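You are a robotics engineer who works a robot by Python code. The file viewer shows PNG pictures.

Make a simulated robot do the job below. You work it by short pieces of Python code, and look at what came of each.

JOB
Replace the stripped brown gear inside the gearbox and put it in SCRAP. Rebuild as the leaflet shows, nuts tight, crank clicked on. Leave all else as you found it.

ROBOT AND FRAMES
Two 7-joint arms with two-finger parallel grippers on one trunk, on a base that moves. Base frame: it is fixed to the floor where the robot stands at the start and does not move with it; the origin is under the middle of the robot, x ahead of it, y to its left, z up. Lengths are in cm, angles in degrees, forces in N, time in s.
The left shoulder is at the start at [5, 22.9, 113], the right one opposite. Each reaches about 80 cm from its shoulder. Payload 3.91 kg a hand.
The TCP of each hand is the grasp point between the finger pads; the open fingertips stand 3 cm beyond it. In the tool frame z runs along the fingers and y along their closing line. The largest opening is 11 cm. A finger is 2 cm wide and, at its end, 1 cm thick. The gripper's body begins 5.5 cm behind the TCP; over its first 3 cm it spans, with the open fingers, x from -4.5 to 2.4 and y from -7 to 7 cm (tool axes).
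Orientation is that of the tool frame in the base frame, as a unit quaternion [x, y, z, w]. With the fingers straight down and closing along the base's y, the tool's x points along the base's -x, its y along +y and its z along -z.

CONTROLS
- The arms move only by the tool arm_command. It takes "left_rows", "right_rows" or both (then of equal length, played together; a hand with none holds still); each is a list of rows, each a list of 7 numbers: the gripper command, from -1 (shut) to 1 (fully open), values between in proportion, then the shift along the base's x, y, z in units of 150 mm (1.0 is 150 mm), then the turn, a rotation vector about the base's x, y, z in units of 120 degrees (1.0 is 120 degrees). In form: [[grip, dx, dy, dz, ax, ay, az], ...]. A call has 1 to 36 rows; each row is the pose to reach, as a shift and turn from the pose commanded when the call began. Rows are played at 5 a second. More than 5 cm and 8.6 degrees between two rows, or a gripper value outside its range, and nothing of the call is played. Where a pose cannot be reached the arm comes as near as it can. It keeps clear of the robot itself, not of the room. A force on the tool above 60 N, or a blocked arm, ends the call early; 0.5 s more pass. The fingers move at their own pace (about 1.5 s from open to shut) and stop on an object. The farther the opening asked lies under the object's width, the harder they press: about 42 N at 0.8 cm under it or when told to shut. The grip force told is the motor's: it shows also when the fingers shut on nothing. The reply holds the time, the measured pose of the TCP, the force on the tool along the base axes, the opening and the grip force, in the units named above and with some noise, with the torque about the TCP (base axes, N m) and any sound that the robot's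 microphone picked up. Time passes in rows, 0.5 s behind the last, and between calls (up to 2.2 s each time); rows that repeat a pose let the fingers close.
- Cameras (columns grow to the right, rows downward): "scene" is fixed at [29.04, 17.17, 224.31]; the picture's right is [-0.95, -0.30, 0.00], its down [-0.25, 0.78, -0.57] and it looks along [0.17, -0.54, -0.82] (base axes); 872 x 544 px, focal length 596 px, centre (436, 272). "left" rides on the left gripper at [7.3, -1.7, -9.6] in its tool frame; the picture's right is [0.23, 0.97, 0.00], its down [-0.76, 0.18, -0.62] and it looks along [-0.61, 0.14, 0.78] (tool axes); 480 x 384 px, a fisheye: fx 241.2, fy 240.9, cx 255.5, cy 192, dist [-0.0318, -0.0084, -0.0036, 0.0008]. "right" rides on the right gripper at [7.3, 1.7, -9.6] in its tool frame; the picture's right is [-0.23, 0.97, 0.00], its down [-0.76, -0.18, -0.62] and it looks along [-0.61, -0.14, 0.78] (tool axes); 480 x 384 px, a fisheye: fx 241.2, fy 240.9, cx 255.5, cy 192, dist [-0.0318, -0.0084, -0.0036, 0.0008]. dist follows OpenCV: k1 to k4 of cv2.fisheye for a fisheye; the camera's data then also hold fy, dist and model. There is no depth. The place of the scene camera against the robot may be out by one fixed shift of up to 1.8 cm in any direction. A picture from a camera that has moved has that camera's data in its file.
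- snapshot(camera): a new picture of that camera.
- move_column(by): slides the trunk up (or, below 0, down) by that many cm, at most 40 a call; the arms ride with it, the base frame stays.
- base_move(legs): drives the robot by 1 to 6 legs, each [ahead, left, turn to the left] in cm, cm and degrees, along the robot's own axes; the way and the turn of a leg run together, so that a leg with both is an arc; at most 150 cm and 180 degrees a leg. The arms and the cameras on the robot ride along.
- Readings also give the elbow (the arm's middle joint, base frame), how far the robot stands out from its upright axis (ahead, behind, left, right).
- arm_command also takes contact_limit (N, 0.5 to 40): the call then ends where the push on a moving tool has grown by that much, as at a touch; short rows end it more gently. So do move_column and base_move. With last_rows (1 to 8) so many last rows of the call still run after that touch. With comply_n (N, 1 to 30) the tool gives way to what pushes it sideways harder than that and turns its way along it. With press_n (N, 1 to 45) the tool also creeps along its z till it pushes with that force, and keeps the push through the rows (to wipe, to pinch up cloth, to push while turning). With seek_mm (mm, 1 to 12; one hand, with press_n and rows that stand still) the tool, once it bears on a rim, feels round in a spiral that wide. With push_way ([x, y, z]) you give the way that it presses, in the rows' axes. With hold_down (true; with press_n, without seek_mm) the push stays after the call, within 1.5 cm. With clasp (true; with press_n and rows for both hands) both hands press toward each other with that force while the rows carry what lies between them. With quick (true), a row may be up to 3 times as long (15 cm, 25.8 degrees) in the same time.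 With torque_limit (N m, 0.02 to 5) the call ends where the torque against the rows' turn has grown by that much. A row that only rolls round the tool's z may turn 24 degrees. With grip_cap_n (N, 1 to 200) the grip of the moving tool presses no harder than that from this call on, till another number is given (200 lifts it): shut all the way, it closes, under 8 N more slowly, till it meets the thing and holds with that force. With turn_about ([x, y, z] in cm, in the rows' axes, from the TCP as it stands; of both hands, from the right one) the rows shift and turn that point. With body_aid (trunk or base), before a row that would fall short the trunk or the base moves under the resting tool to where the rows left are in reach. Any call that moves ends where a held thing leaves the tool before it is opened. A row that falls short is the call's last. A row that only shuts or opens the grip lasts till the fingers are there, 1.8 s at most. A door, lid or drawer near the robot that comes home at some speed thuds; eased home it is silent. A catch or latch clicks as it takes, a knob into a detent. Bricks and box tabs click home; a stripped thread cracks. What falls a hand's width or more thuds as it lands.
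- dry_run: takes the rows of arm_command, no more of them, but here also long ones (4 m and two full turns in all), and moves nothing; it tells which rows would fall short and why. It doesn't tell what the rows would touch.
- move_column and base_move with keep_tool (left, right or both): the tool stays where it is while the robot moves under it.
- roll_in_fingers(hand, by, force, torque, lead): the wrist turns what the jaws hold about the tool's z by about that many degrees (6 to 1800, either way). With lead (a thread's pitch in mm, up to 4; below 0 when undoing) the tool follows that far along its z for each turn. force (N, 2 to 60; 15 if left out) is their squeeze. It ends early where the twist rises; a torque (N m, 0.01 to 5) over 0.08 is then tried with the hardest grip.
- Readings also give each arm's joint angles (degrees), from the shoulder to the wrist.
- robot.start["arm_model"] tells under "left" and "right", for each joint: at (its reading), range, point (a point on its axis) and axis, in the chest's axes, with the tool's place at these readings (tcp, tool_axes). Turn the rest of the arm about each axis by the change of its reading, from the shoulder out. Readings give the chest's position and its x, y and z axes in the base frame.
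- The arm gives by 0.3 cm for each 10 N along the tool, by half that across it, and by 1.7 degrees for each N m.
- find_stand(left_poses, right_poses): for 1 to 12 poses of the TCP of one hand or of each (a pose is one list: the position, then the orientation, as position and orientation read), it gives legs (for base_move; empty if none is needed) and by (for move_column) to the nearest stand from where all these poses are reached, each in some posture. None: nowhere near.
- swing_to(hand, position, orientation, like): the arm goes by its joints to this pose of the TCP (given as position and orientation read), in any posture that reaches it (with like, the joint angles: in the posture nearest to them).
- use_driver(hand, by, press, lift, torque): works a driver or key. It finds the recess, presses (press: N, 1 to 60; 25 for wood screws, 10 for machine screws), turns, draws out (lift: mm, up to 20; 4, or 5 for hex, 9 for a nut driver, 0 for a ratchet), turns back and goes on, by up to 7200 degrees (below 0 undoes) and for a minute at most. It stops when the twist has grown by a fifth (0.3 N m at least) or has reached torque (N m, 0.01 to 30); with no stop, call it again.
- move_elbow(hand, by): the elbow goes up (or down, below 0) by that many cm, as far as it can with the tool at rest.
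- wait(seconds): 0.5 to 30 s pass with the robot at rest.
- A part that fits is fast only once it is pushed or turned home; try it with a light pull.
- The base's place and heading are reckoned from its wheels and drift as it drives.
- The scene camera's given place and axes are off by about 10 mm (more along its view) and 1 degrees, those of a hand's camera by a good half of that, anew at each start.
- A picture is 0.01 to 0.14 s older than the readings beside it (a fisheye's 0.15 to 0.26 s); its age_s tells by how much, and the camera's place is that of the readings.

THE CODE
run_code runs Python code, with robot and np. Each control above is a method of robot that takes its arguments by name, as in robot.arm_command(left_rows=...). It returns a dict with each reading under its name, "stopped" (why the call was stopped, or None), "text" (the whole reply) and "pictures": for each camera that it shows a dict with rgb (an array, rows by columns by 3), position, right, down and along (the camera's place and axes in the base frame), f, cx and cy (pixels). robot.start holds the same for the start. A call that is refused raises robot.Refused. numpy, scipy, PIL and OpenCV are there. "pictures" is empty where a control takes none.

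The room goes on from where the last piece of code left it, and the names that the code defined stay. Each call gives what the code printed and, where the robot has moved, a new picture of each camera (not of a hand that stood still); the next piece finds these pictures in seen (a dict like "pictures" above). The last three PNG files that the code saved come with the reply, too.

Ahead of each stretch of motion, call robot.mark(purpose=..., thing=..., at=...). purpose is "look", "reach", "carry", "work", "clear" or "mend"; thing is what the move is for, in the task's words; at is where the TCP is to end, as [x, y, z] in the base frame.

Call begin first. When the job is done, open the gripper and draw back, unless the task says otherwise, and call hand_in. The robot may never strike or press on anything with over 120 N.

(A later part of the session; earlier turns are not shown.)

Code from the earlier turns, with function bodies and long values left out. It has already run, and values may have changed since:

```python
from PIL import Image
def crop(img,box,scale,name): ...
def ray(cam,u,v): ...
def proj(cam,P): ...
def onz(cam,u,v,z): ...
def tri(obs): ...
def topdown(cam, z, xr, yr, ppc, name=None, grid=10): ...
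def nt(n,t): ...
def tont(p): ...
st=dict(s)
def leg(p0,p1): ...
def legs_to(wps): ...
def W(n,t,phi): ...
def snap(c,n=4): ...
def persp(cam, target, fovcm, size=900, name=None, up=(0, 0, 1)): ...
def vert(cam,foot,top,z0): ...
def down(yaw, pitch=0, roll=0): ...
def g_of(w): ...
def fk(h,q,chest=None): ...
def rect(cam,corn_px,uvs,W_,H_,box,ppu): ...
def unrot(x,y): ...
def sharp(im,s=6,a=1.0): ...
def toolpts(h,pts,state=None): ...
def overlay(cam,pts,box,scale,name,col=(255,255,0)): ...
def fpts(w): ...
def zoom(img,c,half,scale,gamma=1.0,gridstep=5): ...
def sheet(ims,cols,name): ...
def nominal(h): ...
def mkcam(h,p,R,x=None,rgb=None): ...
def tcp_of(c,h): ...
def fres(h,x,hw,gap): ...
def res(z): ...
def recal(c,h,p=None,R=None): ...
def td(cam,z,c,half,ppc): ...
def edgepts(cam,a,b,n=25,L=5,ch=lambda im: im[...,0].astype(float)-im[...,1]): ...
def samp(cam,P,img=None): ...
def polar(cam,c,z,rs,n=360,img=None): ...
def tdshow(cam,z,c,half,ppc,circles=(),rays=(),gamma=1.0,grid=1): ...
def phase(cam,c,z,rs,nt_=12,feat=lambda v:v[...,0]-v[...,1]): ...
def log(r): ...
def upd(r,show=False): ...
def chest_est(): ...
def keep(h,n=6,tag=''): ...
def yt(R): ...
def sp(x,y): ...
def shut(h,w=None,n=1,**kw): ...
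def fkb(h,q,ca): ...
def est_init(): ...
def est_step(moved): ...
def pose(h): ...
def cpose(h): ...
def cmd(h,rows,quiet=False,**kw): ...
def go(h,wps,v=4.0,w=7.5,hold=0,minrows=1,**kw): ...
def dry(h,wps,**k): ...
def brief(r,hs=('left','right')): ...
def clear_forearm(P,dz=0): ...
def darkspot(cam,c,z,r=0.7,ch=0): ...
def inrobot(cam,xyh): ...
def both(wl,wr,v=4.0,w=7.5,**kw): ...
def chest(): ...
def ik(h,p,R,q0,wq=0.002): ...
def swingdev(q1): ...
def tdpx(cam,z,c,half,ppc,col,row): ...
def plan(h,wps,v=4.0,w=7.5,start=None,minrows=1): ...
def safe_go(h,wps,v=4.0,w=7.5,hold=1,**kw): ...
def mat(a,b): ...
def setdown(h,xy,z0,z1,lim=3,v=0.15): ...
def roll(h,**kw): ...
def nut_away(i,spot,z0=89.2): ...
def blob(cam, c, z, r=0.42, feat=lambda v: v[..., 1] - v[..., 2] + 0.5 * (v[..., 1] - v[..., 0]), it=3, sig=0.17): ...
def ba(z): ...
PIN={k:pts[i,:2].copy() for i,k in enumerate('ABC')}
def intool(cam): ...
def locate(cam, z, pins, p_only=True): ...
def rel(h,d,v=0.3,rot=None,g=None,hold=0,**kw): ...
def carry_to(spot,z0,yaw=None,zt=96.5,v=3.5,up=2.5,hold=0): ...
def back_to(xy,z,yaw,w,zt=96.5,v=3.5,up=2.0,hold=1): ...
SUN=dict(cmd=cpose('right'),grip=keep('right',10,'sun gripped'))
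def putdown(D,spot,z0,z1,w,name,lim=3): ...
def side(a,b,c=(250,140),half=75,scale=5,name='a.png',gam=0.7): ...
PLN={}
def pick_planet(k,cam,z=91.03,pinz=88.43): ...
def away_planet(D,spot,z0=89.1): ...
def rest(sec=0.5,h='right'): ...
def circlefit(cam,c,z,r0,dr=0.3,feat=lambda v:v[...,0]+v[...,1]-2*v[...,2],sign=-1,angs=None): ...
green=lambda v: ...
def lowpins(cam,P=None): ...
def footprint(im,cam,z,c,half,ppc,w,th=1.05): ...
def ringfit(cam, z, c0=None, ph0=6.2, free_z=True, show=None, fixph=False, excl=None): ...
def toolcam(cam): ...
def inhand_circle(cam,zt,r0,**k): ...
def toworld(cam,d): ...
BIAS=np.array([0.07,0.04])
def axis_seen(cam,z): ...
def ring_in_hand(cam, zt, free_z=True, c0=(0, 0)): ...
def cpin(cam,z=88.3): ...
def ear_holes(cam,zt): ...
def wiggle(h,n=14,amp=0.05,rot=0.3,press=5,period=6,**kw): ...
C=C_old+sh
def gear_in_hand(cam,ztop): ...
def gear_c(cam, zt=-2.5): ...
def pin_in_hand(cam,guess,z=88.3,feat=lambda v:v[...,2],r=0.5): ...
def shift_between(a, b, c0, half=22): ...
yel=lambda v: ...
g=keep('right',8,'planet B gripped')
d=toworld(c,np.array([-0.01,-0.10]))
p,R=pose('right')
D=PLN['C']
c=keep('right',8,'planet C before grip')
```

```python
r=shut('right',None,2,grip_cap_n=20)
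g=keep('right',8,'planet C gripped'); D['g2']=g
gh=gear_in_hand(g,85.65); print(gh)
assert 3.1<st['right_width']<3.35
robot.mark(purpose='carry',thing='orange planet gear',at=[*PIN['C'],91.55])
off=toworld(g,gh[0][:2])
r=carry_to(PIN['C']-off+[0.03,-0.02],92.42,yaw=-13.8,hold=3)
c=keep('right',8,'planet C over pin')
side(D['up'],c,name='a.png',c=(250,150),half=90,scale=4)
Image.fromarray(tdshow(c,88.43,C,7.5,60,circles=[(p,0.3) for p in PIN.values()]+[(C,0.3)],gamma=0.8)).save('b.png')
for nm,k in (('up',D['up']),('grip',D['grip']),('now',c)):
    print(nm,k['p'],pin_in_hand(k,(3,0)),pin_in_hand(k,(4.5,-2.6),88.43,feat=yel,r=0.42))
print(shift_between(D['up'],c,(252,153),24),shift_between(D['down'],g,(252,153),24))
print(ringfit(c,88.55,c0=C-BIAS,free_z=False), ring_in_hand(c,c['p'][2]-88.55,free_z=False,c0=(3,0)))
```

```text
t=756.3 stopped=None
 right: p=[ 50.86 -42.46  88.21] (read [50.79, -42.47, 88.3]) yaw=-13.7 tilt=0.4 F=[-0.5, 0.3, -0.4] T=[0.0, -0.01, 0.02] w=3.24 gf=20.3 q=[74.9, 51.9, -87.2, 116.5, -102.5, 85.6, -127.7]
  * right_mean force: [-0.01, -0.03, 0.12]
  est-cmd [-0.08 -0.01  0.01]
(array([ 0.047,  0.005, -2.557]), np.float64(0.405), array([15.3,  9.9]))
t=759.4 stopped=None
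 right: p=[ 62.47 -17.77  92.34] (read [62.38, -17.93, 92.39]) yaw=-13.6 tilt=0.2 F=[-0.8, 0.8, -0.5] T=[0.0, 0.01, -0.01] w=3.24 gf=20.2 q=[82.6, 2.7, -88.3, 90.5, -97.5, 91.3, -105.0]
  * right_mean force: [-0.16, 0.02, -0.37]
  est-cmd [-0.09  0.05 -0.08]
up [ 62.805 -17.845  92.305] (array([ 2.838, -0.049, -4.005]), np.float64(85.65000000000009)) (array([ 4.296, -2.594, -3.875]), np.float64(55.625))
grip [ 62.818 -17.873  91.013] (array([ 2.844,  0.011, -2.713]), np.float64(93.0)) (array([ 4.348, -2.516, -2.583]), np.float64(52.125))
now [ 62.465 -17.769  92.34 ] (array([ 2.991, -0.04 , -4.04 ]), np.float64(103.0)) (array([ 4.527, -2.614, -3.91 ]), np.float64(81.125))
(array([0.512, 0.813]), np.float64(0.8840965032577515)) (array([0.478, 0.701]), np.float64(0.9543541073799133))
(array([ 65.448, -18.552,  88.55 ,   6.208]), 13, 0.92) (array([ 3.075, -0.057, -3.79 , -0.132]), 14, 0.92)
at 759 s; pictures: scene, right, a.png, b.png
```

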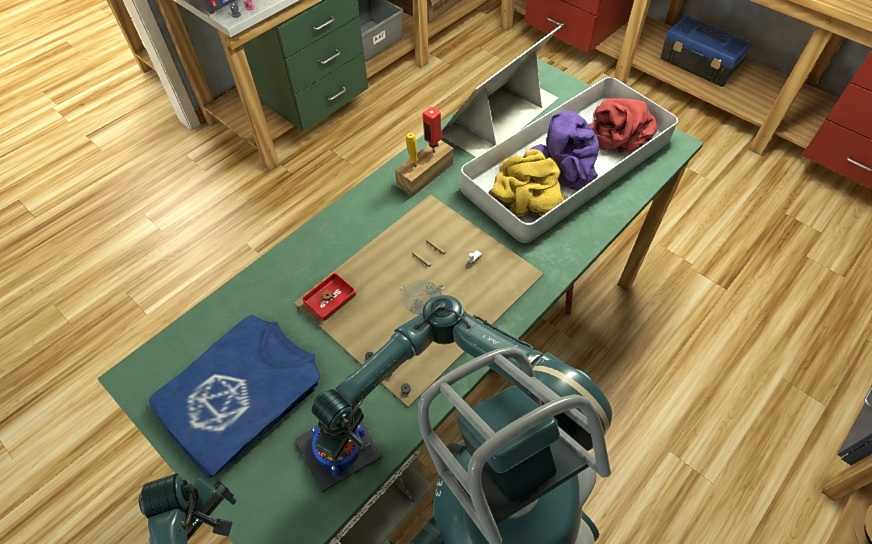

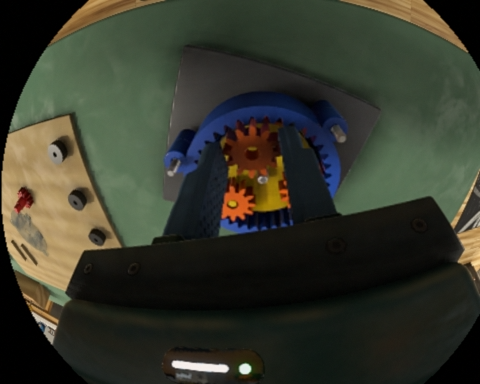

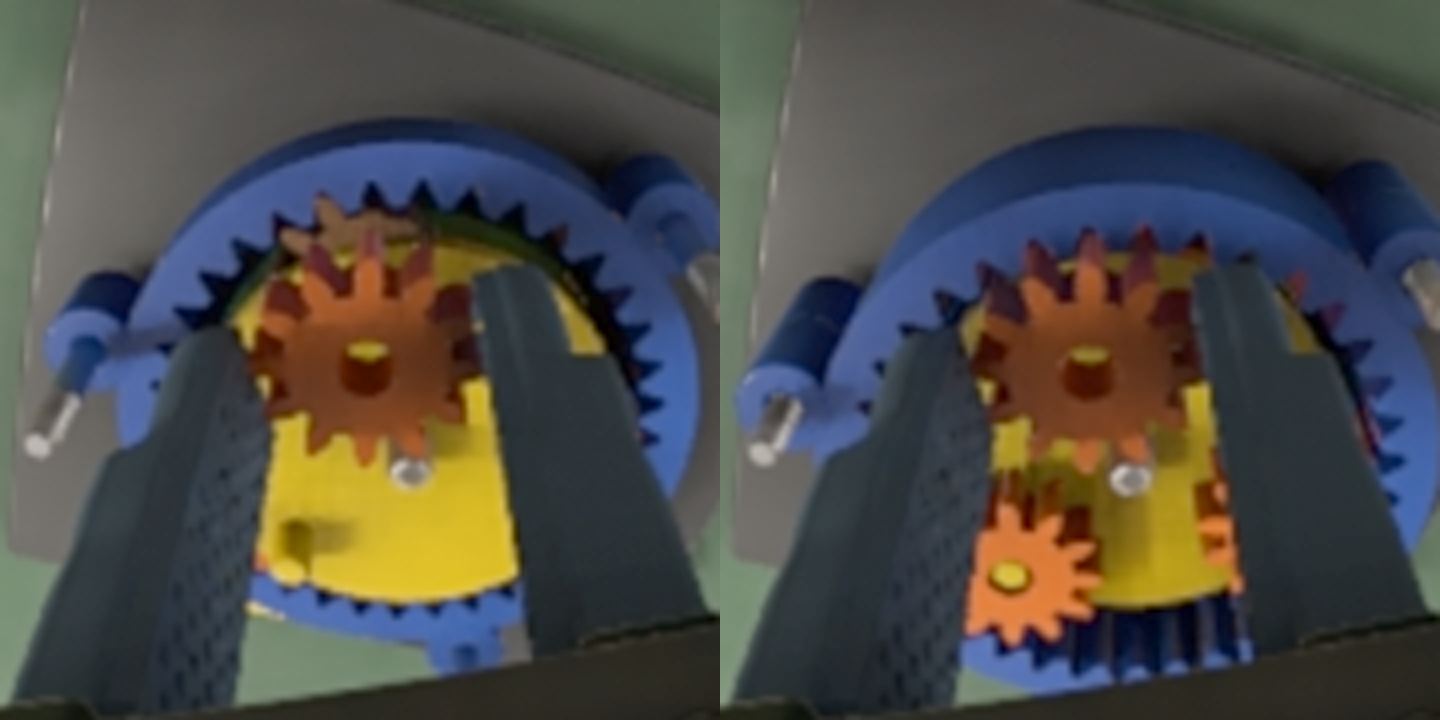

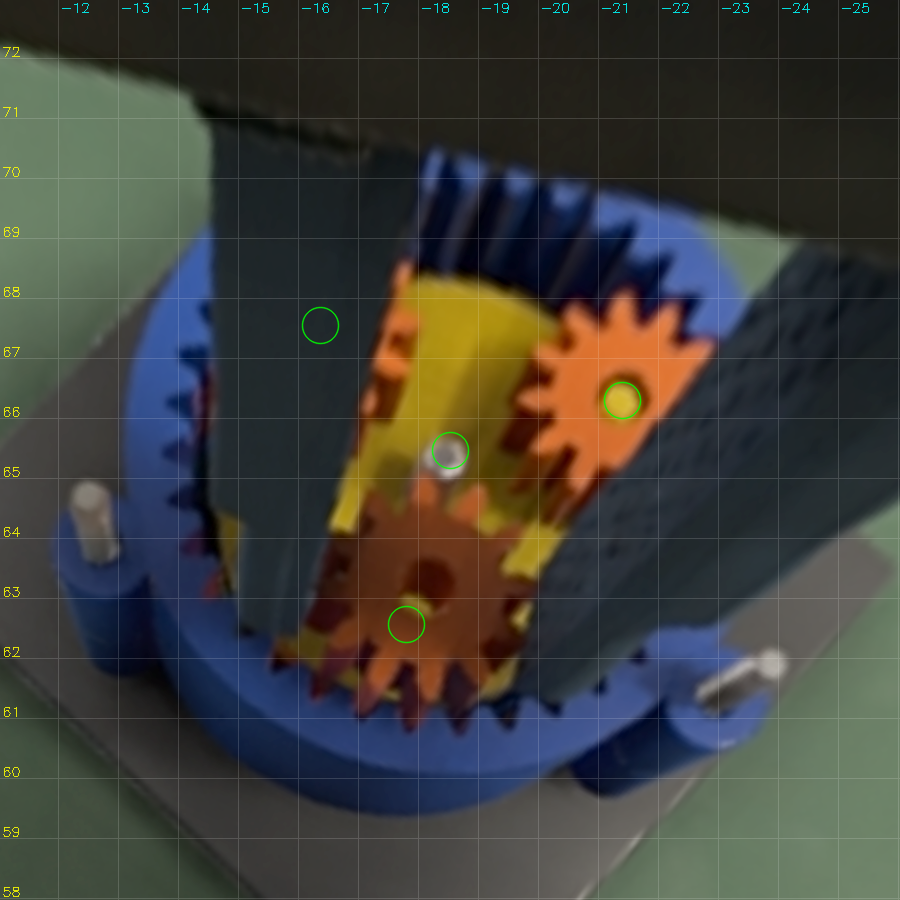

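```python
d=toworld(c,np.array([0.07,-0.04]))
p,R=cpose('right')
r=go('right',[([p[0]+d[0],p[1]+d[1],92.25],None,None),([p[0]+d[0],p[1]+d[1],91.35],None,None)],v=0.1,contact_limit=3)
c=keep('right',8,'planet C lowered')
side(D['grip'],c,name='a.png',c=(250,150),half=90,scale=4)
print(c['p'],pin_in_hand(c,(3,0)),pin_in_hand(c,(4.5,-2.6),88.43,feat=yel,r=0.42))
print(ring_in_hand(c,c['p'][2]-88.55,free_z=False,c0=(3,0)),shift_between(g,c,(252,153),24))
```

```text
t=762.3 stopped=stopped in row 12 (right hand): the force on the tool changed by as much as was asked; the commanded pose now lies on the row's line, as far along as the tool got
 right: p=[ 62.48 -17.81  91.63] (read [62.58, -17.8, 91.67]) yaw=-13.6 tilt=0.1 F=[-0.5, -0.7, -0.2] T=[0.0, -0.01, 0.02] w=3.24 gf=20.9 q=[82.0, 2.7, -88.9, 90.2, -98.0, 90.7, -105.3]
[ 62.484 -17.809  91.63 ] (array([ 2.875,  0.017, -3.33 ]), np.float64(101.0)) (array([ 4.455, -2.538, -3.2  ]), np.float64(77.0))
(array([ 2.943, -0.011, -3.08 , -0.378]), 12, 0.89) (array([-0.013, -0.21 ]), np.float64(0.8974658846855164))
at 762 s; pictures: scene, right, a.png
```

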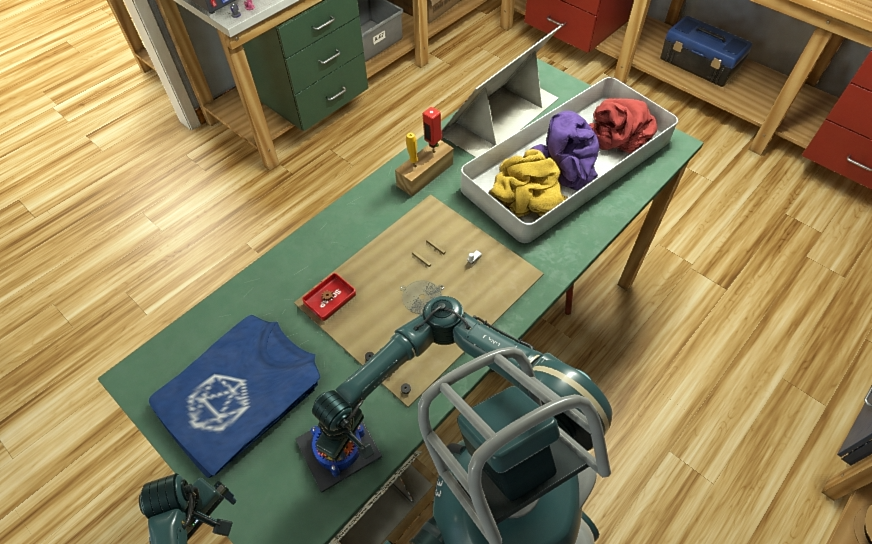

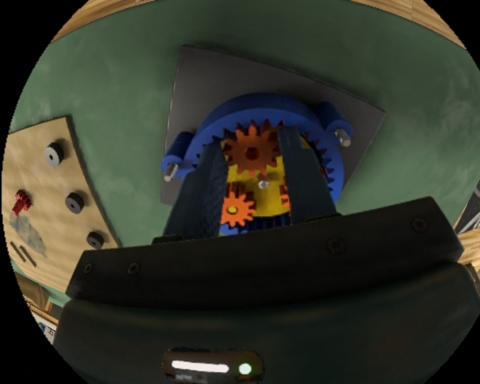

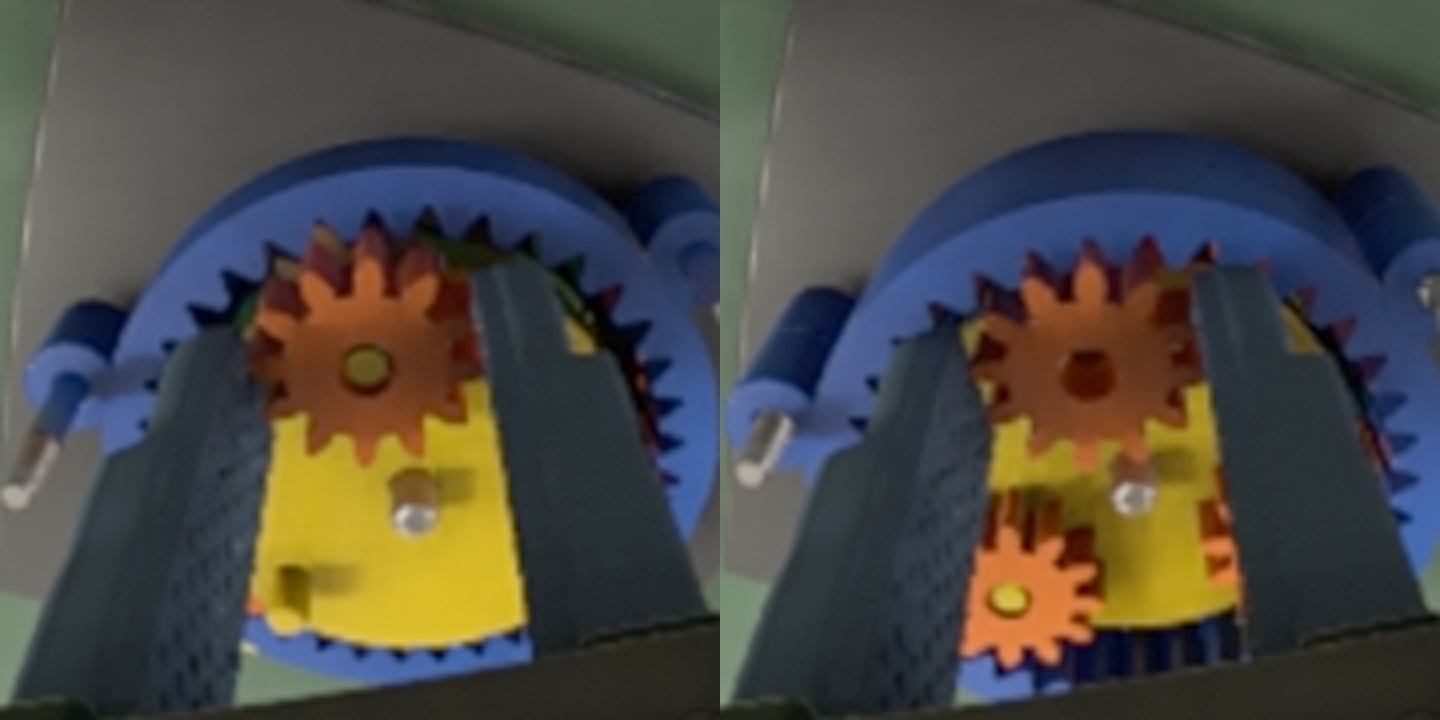

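```python
p,R=pose('right')
robot.mark(purpose='clear',thing='orange planet gear',at=[*p[:2],p[2]+2])
r=go('right',[(p+[0,0,0.12],None,g_of(4.2))],v=0.15,hold=3)
c=keep('right',8,'planet C released'); D['seated']=c
side(D['grip'],c,name='a.png',c=(250,150),half=90,scale=4)
Image.fromarray(tdshow(c,88.43,C,7.5,60,circles=[(p,0.3) for p in PIN.values()]+[(C,0.3)],gamma=0.7)).save('b.png')
print({k:(type(v).__name__ if isinstance(v,dict) else v) for k,v in SUN.items()})
for t in SUN:
    if isinstance(SUN[t],dict): print(t,SUN[t]['p'],np.round(yt(SUN[t]['R']),2),SUN[t]['raw']['w'])
ks=[t for t in SUN if isinstance(SUN[t],dict)]
Image.fromarray(np.hstack([zoom(SUN[t]['rgb'],(250,140),75,3,0.7,0) for t in ks])).save('c.png')
```

```text
t=763.1 stopped=None
 right: p=[ 62.5  -17.82  91.68] (read [62.59, -17.82, 91.76]) yaw=-13.6 tilt=0.1 F=[-0.5, 0.0, 0.1] T=[0.03, 0.02, -0.02] w=4.23 gf=0.1 q=[82.1, 2.7, -88.8, 90.2, -97.9, 90.8, -105.3]
  * right_mean force: [0.13, 0.15, -0.26]
  est-cmd [ 0.01 -0.01 -0.07]
{'cmd': (array([ 65.621, -18.623,  93.07 ]), Rotation.from_matrix(array([[ 0.695,  0.719, -0.   ],
                            [ 0.719, -0.695, -0.   ],
                            [-0.   , -0.   , -1.   ]]))), 'grip': 'dict', 'up': 'dict', 'upcmd': (array([ 65.621, -18.623,  94.67 ]), Rotation.from_matrix(array([[ 0.695,  0.719, -0.   ],
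                            [ 0.719, -0.695, -0.   ],
                            [-0.   , -0.   , -1.   ]]))), 'down': 'dict', 'rest': (array([ 53.796, -51.585,  90.129]), Rotation.from_matrix(array([[ 0.694,  0.72 ,  0.001],
                            [ 0.72 , -0.694, -0.   ],
                            [ 0.001,  0.001, -1.   ]]))), 'spot': array([ 53.806, -51.666]), 'rel': 'dict'}
grip [ 65.615 -18.556  92.986] [-133.94    0.43] 0.91
up [ 65.623 -18.574  94.62 ] [-133.95    0.33] 0.91
down [ 53.796 -51.585  90.129] [-133.95    0.05] 0.91
rel [ 53.826 -51.693  90.126] [-133.95    0.06] 2.61
at 763 s; pictures: scene, right, a.png, b.png, c.png
```

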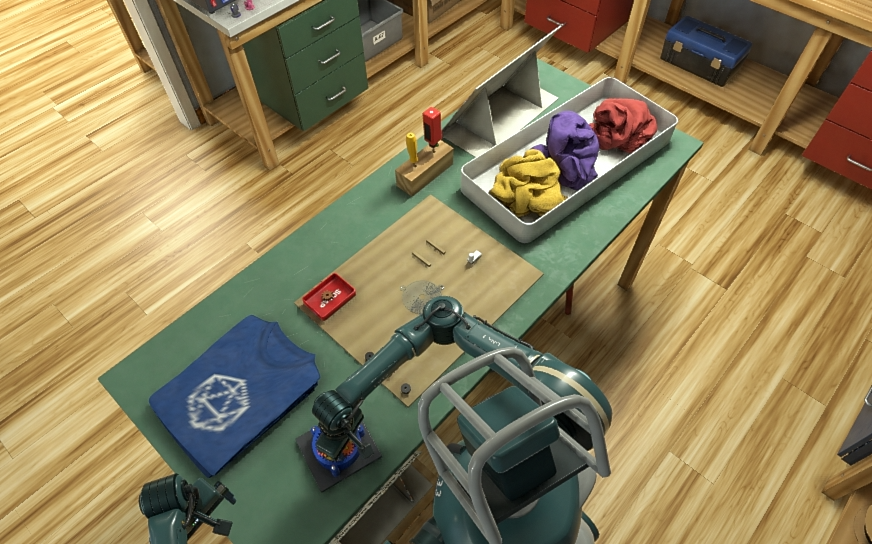

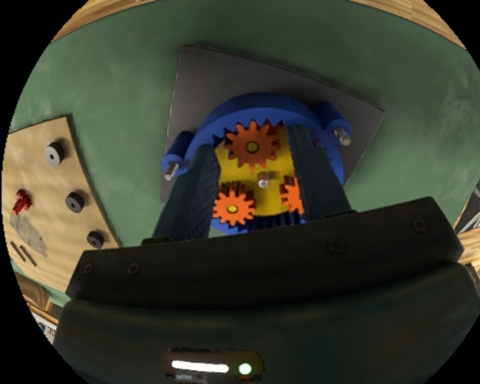

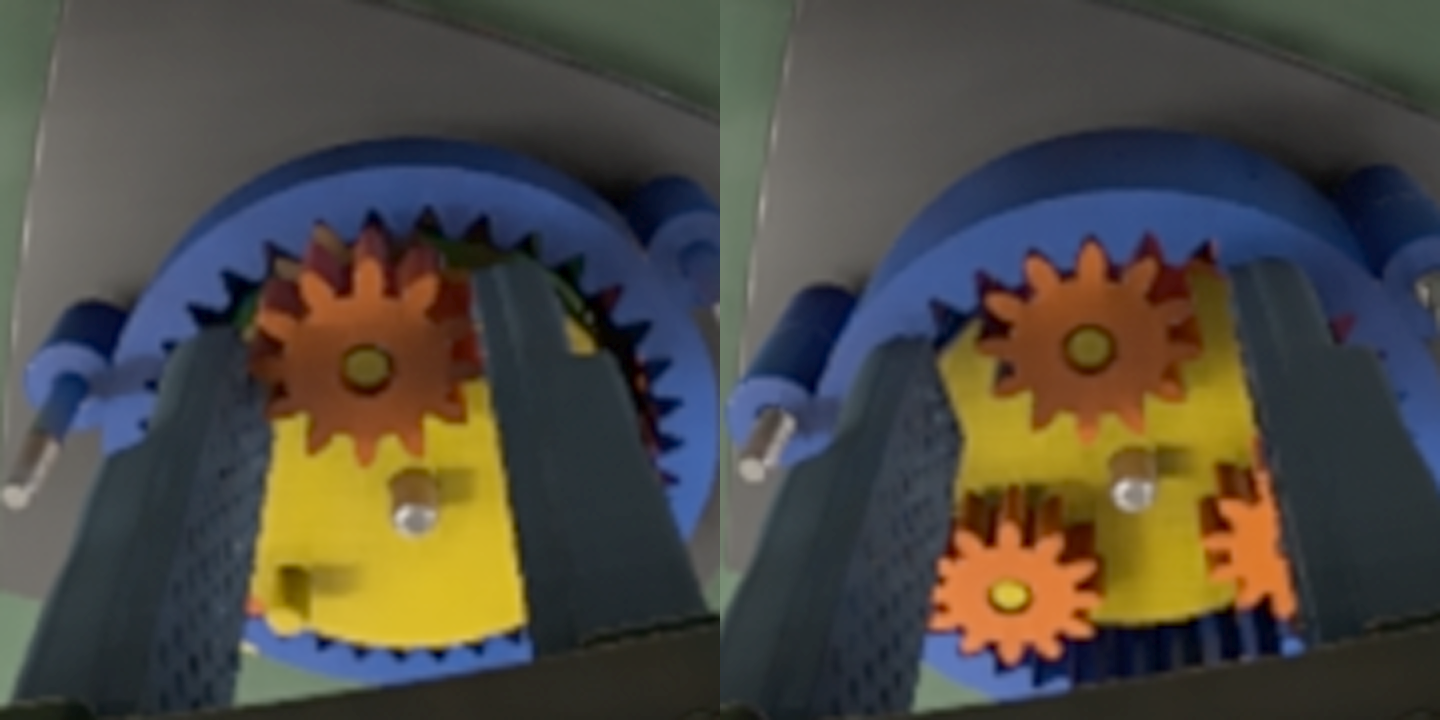

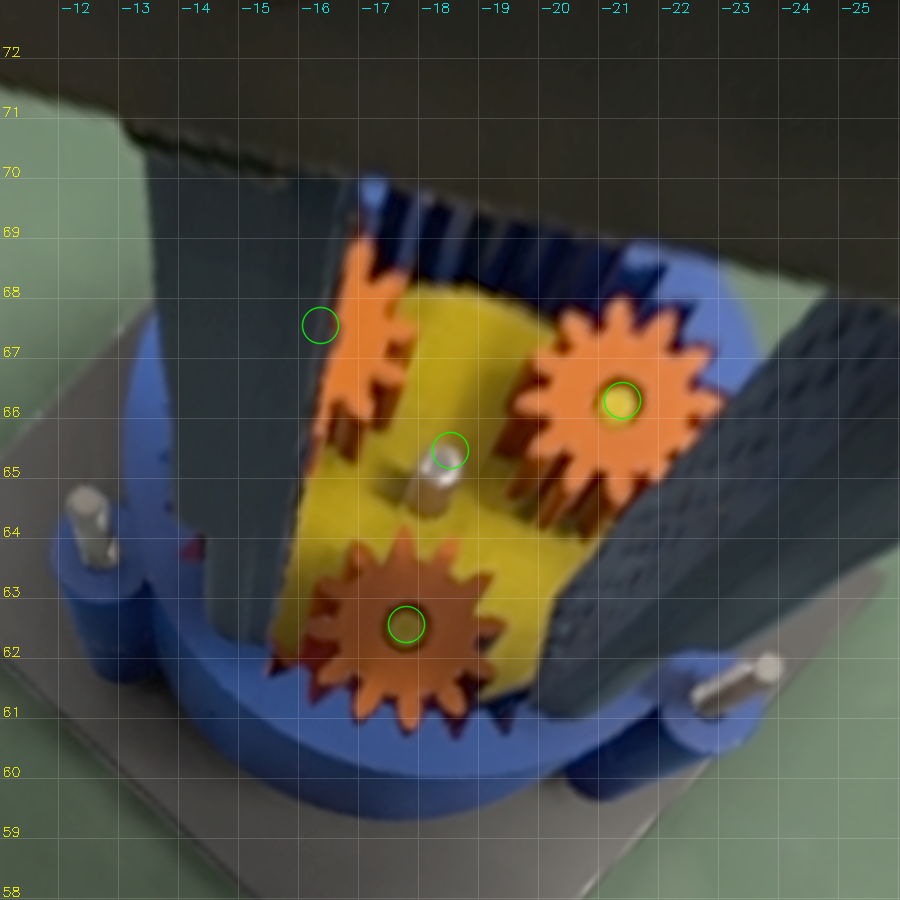

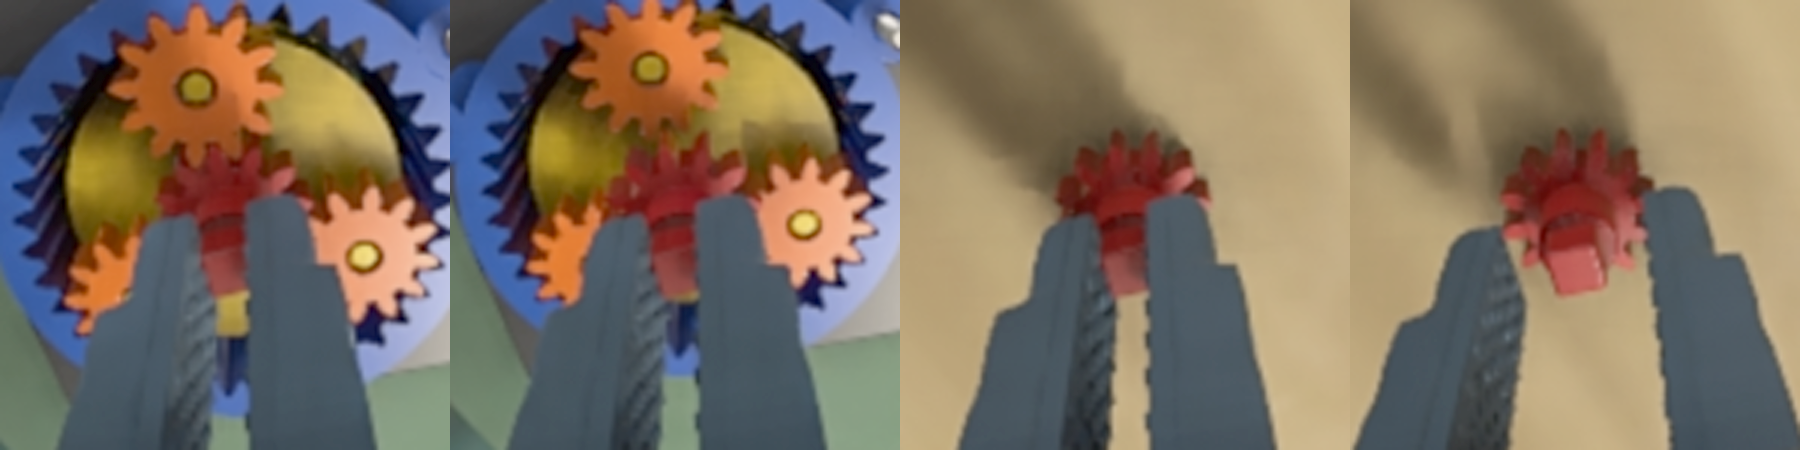

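```python
D=SUN
robot.mark(purpose='reach',thing='red sun gear',at=[*D['rest'][0]])
r=back_to(np.array([53.81,-51.62]),90.16,-134,2.6,up=2.3,hold=3)
c=keep('right',8,'sun before grip')
side(D['rel'],c,name='a.png')
print(shift_between(D['rel'],c,(250,138),20))
tc=toolcam(c); print(proj(tc,[0,0,-4.5]),proj(tc,[0.1,0,-4.5]),proj(tc,[0,0.1,-4.5]),proj(tc,[0,0,-4.4]))
```

```text
t=768.2 stopped=None
 right: p=[ 53.77 -51.64  90.2 ] (read [53.79, -51.74, 90.18]) yaw=-133.9 tilt=0.1 F=[0.1, 0.3, 0.9] T=[0.02, -0.02, 0.03] w=2.58 gf=0.0 q=[76.1, 54.4, -81.9, 101.2, -98.6, 88.5, -26.0]
  * right_mean force: [-0.09, 0.02, -0.24]
  est-cmd [-0.04 -0.02  0.04]
(array([ 0.417, -1.016]), np.float64(0.9808211326599121))
[252.068 137.677] [252.44  139.038] [253.601 137.353] [252.044 138.353]
at 768 s; pictures: scene, right, a.png
```

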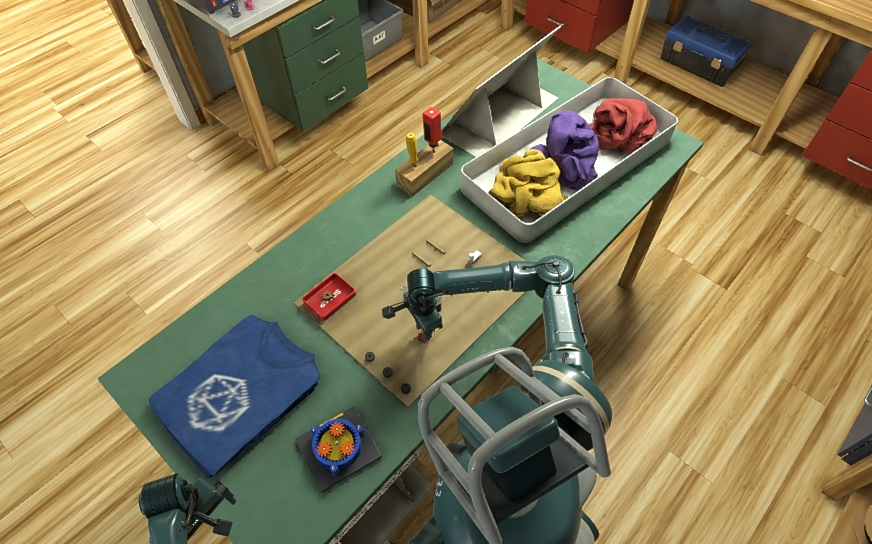

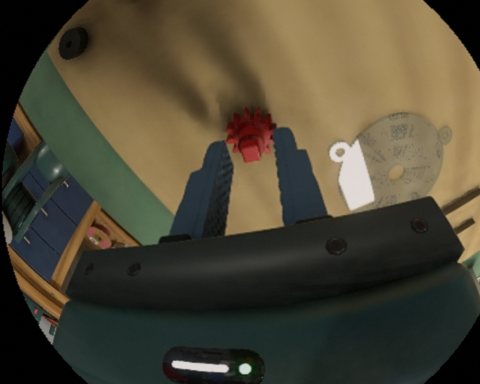

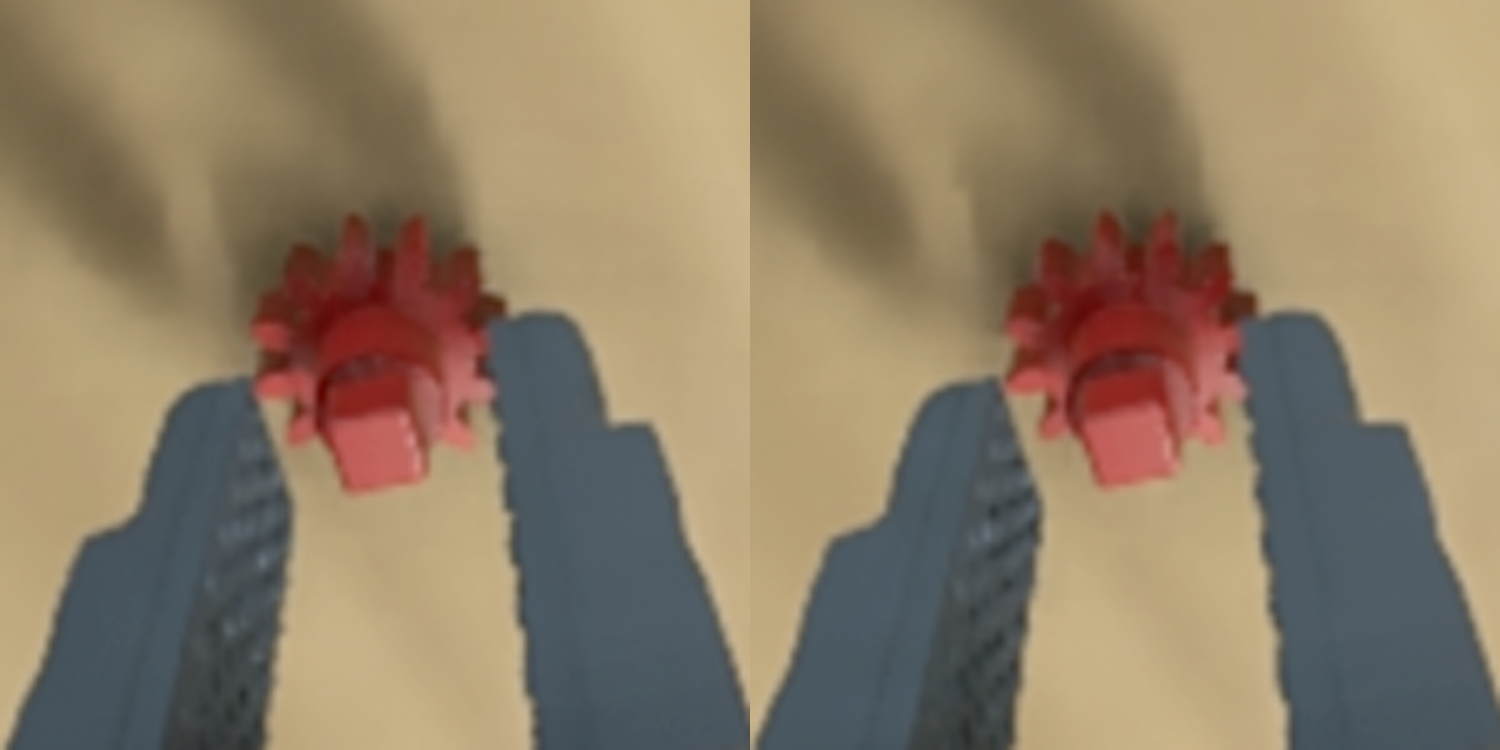

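```python
r=shut('right',None,2,grip_cap_n=22)
g=keep('right',8,'sun gripped'); D['g2']=g
print(shift_between(D['down'],g,(250,130),16))
assert 0.8<st['right_width']<1.05
robot.mark(purpose='carry',thing='red sun gear',at=[*C,93.0])
r=carry_to(C+[0.0,0.0],94.65,yaw=-134,zt=98.5,hold=3)
c=keep('right',8,'sun over pin')
side(D['up'],c,name='a.png',c=(250,130),half=90,scale=4)
Image.fromarray(tdshow(c,88.43,C,7.5,60,circles=[(p,0.3) for p in PIN.values()]+[(C,0.3)],gamma=0.8)).save('b.png')
for nm,k in (('up',D['up']),('grip',D['grip']),('now',c)):
    print(nm,k['p'],pin_in_hand(k,(-3,0),88.43,feat=yel,r=0.42),pin_in_hand(k,(1.5,2.6),88.43,feat=yel,r=0.42),ring_in_hand(k,k['p'][2]-88.55,free_z=False))
```

```text
t=769.8 stopped=None
 right: p=[ 53.8  -51.65  90.25] (read [53.79, -51.75, 90.17]) yaw=-133.9 tilt=0.1 F=[-0.3, -0.2, -0.1] T=[-0.02, 0.0, -0.01] w=0.89 gf=25.2 q=[76.1, 54.4, -81.8, 101.2, -98.6, 88.5, -26.0]
  * right_mean force: [0.24, 0.26, 0.2]
  est-cmd [-0.01 -0.03  0.09]
(array([-0.049, -1.006]), np.float64(0.9402531385421753))
t=773.3 stopped=None
 right: p=[ 65.51 -18.64  94.59] (read [65.57, -18.62, 94.67]) yaw=-134.0 tilt=0.1 F=[0.1, -0.4, -0.4] T=[0.01, 0.01, -0.02] w=0.89 gf=24.9 q=[84.7, 0.5, -85.3, 82.6, -95.9, 94.0, 9.4]
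  * right_mean force: [-0.01, 0.05, -0.27]
  est-cmd [ 0.04 -0.1  -0.06]
up [ 65.623 -18.574  94.62 ] (array([-3.026, -0.015, -6.19 ]), np.float64(63.5)) (array([ 1.512,  2.611, -6.19 ]), np.float64(69.0)) (array([ 0.018, -0.022, -6.07 , -0.22 ]), 15, 0.97)
grip [ 65.615 -18.556  92.986] (array([-3.003,  0.002, -4.556]), np.float64(66.0)) (array([ 1.513,  2.596, -4.556]), np.float64(72.5)) (array([ 0.023, -0.01 , -4.436, -0.271]), 16, 0.97)
now [ 65.511 -18.636  94.595] (array([-3.018, -0.13 , -6.165]), np.float64(71.5)) (array([ 1.435,  2.479, -6.165]), np.float64(68.5)) (array([ 0.042, -0.133, -6.045,  0.156]), 17, 0.97)
at 773 s; pictures: scene, right, a.png, b.png
```

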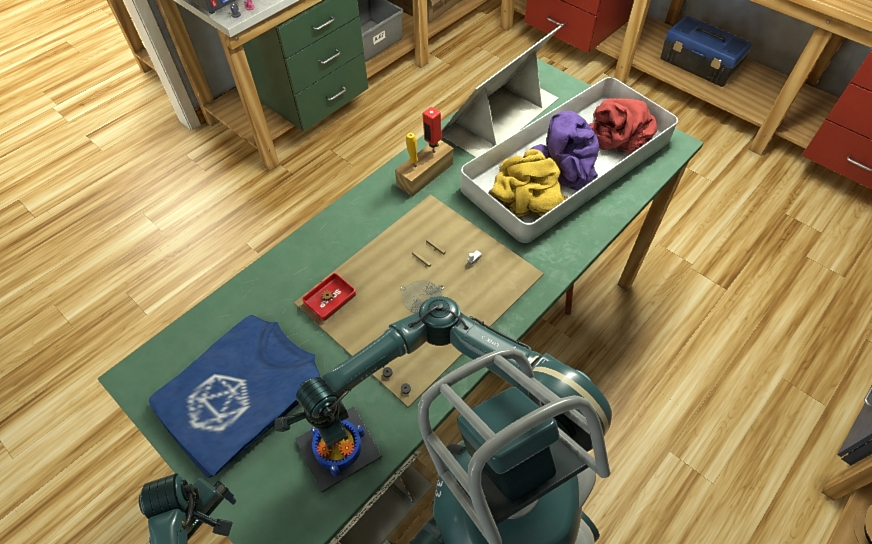

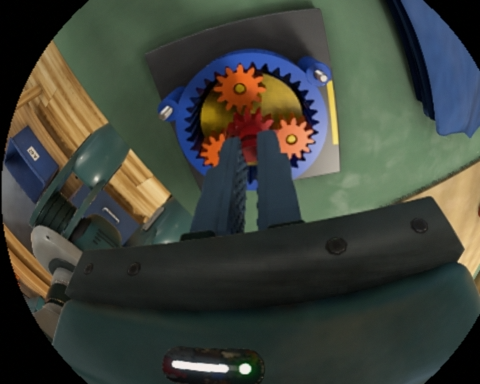

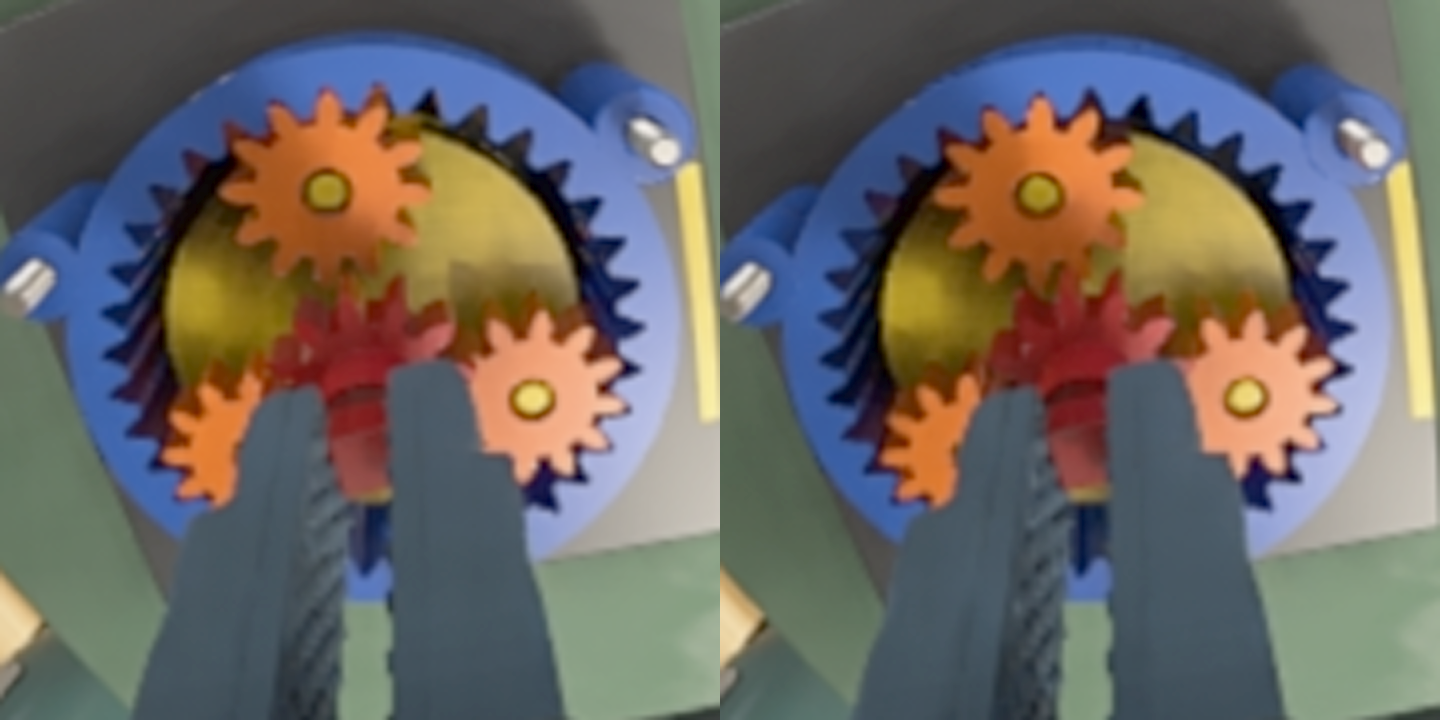

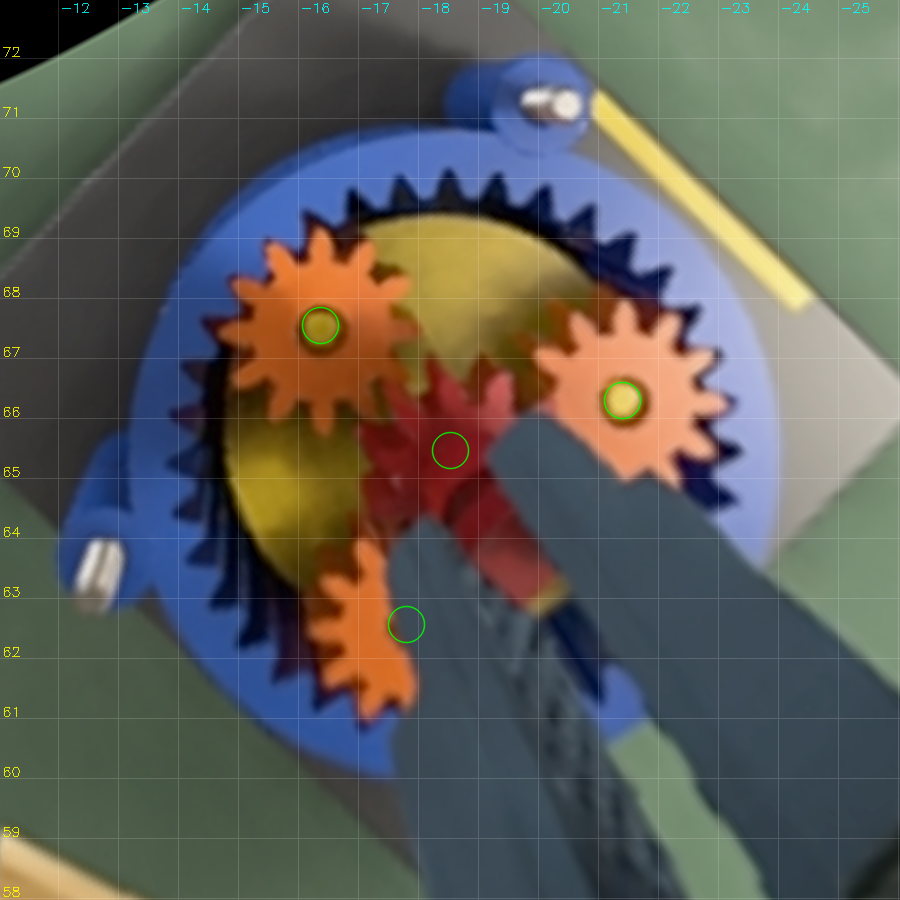

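```python
d=toworld(c,np.array([0.02,-0.115]))
p,R=cpose('right')
r=go('right',[([p[0]+d[0],p[1]+d[1],94.4],None,None),([p[0]+d[0],p[1]+d[1],92.8],None,None)],v=0.12,contact_limit=3)
c=keep('right',8,'sun lowered')
side(D['grip'],c,name='a.png',c=(250,130),half=90,scale=4)
for nm,k in (('grip',D['grip']),('now',c)):
    print(nm,k['p'],pin_in_hand(k,(-3,0),88.43,feat=yel,r=0.42),pin_in_hand(k,(1.5,2.6),88.43,feat=yel,r=0.42),ring_in_hand(k,k['p'][2]-88.55,free_z=False))
```

```text
t=776.0 stopped=stopped in row 11 (right hand): the force on the tool changed by as much as was asked; the commanded pose now lies on the row's line, as far along as the tool got
 right: p=[ 65.38 -18.57  93.83] (read [65.32, -18.6, 93.8]) yaw=-134.0 tilt=0.1 F=[-0.7, -0.2, -0.7] T=[-0.03, -0.01, 0.02] w=0.89 gf=24.7 q=[84.0, 0.6, -85.9, 82.9, -96.5, 93.3, 9.7]
grip [ 65.615 -18.556  92.986] (array([-3.003,  0.002, -4.556]), np.float64(66.0)) (array([ 1.513,  2.596, -4.556]), np.float64(72.5)) (array([ 0.023, -0.01 , -4.436, -0.271]), 16, 0.97)
now [ 65.383 -18.57   93.826] (array([-3.048,  0.023, -5.396]), np.float64(76.0)) (array([ 1.435,  2.673, -5.396]), np.float64(68.0)) (array([ 0.02 ,  0.025, -5.276,  0.145]), 13, 0.97)
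at 776 s; pictures: scene, right, a.png
```

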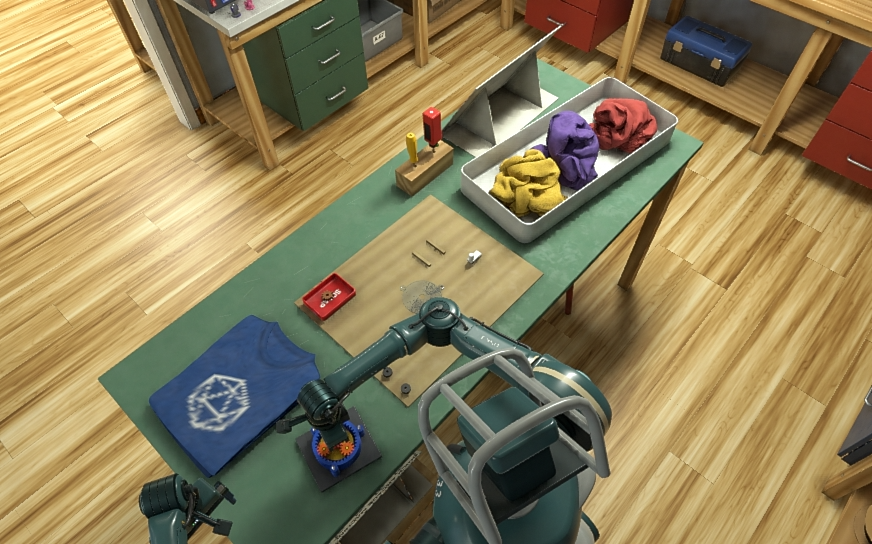

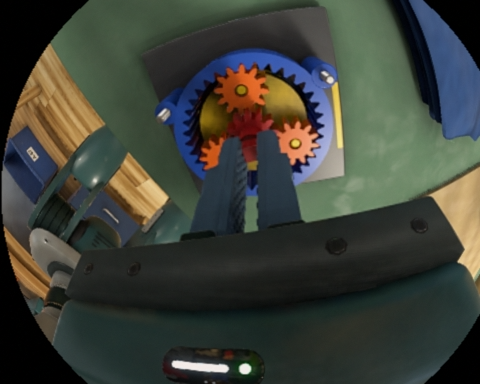

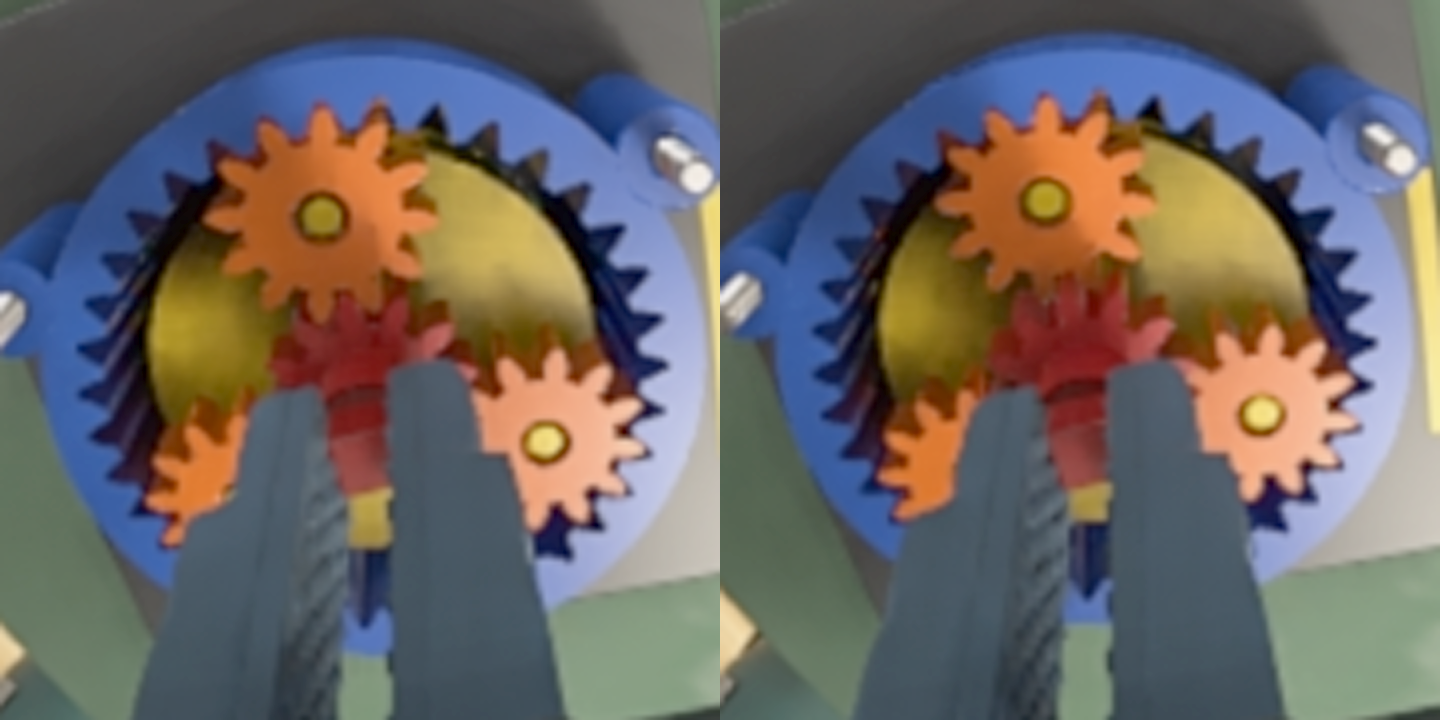

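```python
robot.mark(purpose='work',thing='red sun gear',at=[*C,93.1])
r=wiggle('right',n=12,amp=0.06,rot=0.8,press=3)
c=keep('right',8,'sun wiggled')
side(D['grip'],c,name='a.png',c=(250,130),half=90,scale=4)
for nm,k in (('grip',D['grip']),('now',c)):
    print(nm,k['p'],pin_in_hand(k,(-3,0),88.43,feat=yel,r=0.42),pin_in_hand(k,(1.5,2.6),88.43,feat=yel,r=0.42),ring_in_hand(k,k['p'][2]-88.55,free_z=False))
```

```text
t=778.8 stopped=None
 right: p=[ 65.35 -18.51  93.04] (read [65.42, -18.58, 93.12]) yaw=-134.1 tilt=0.2 F=[0.7, -1.1, 3.0] T=[0.01, 0.01, -0.01] w=0.89 gf=24.8 q=[83.3, 0.5, -86.5, 82.7, -97.0, 92.7, 9.7]
grip [ 65.615 -18.556  92.986] (array([-3.003,  0.002, -4.556]), np.float64(66.0)) (array([ 1.513,  2.596, -4.556]), np.float64(72.5)) (array([ 0.023, -0.01 , -4.436, -0.271]), 16, 0.97)
now [ 65.347 -18.51   93.04 ] (array([-3.069,  0.011, -4.61 ]), np.float64(73.5)) (array([ 1.426,  2.638, -4.61 ]), np.float64(70.5)) (array([ 0.   ,  0.008, -4.49 , -0.167]), 15, 0.97)
at 779 s; pictures: scene, right, a.png
```

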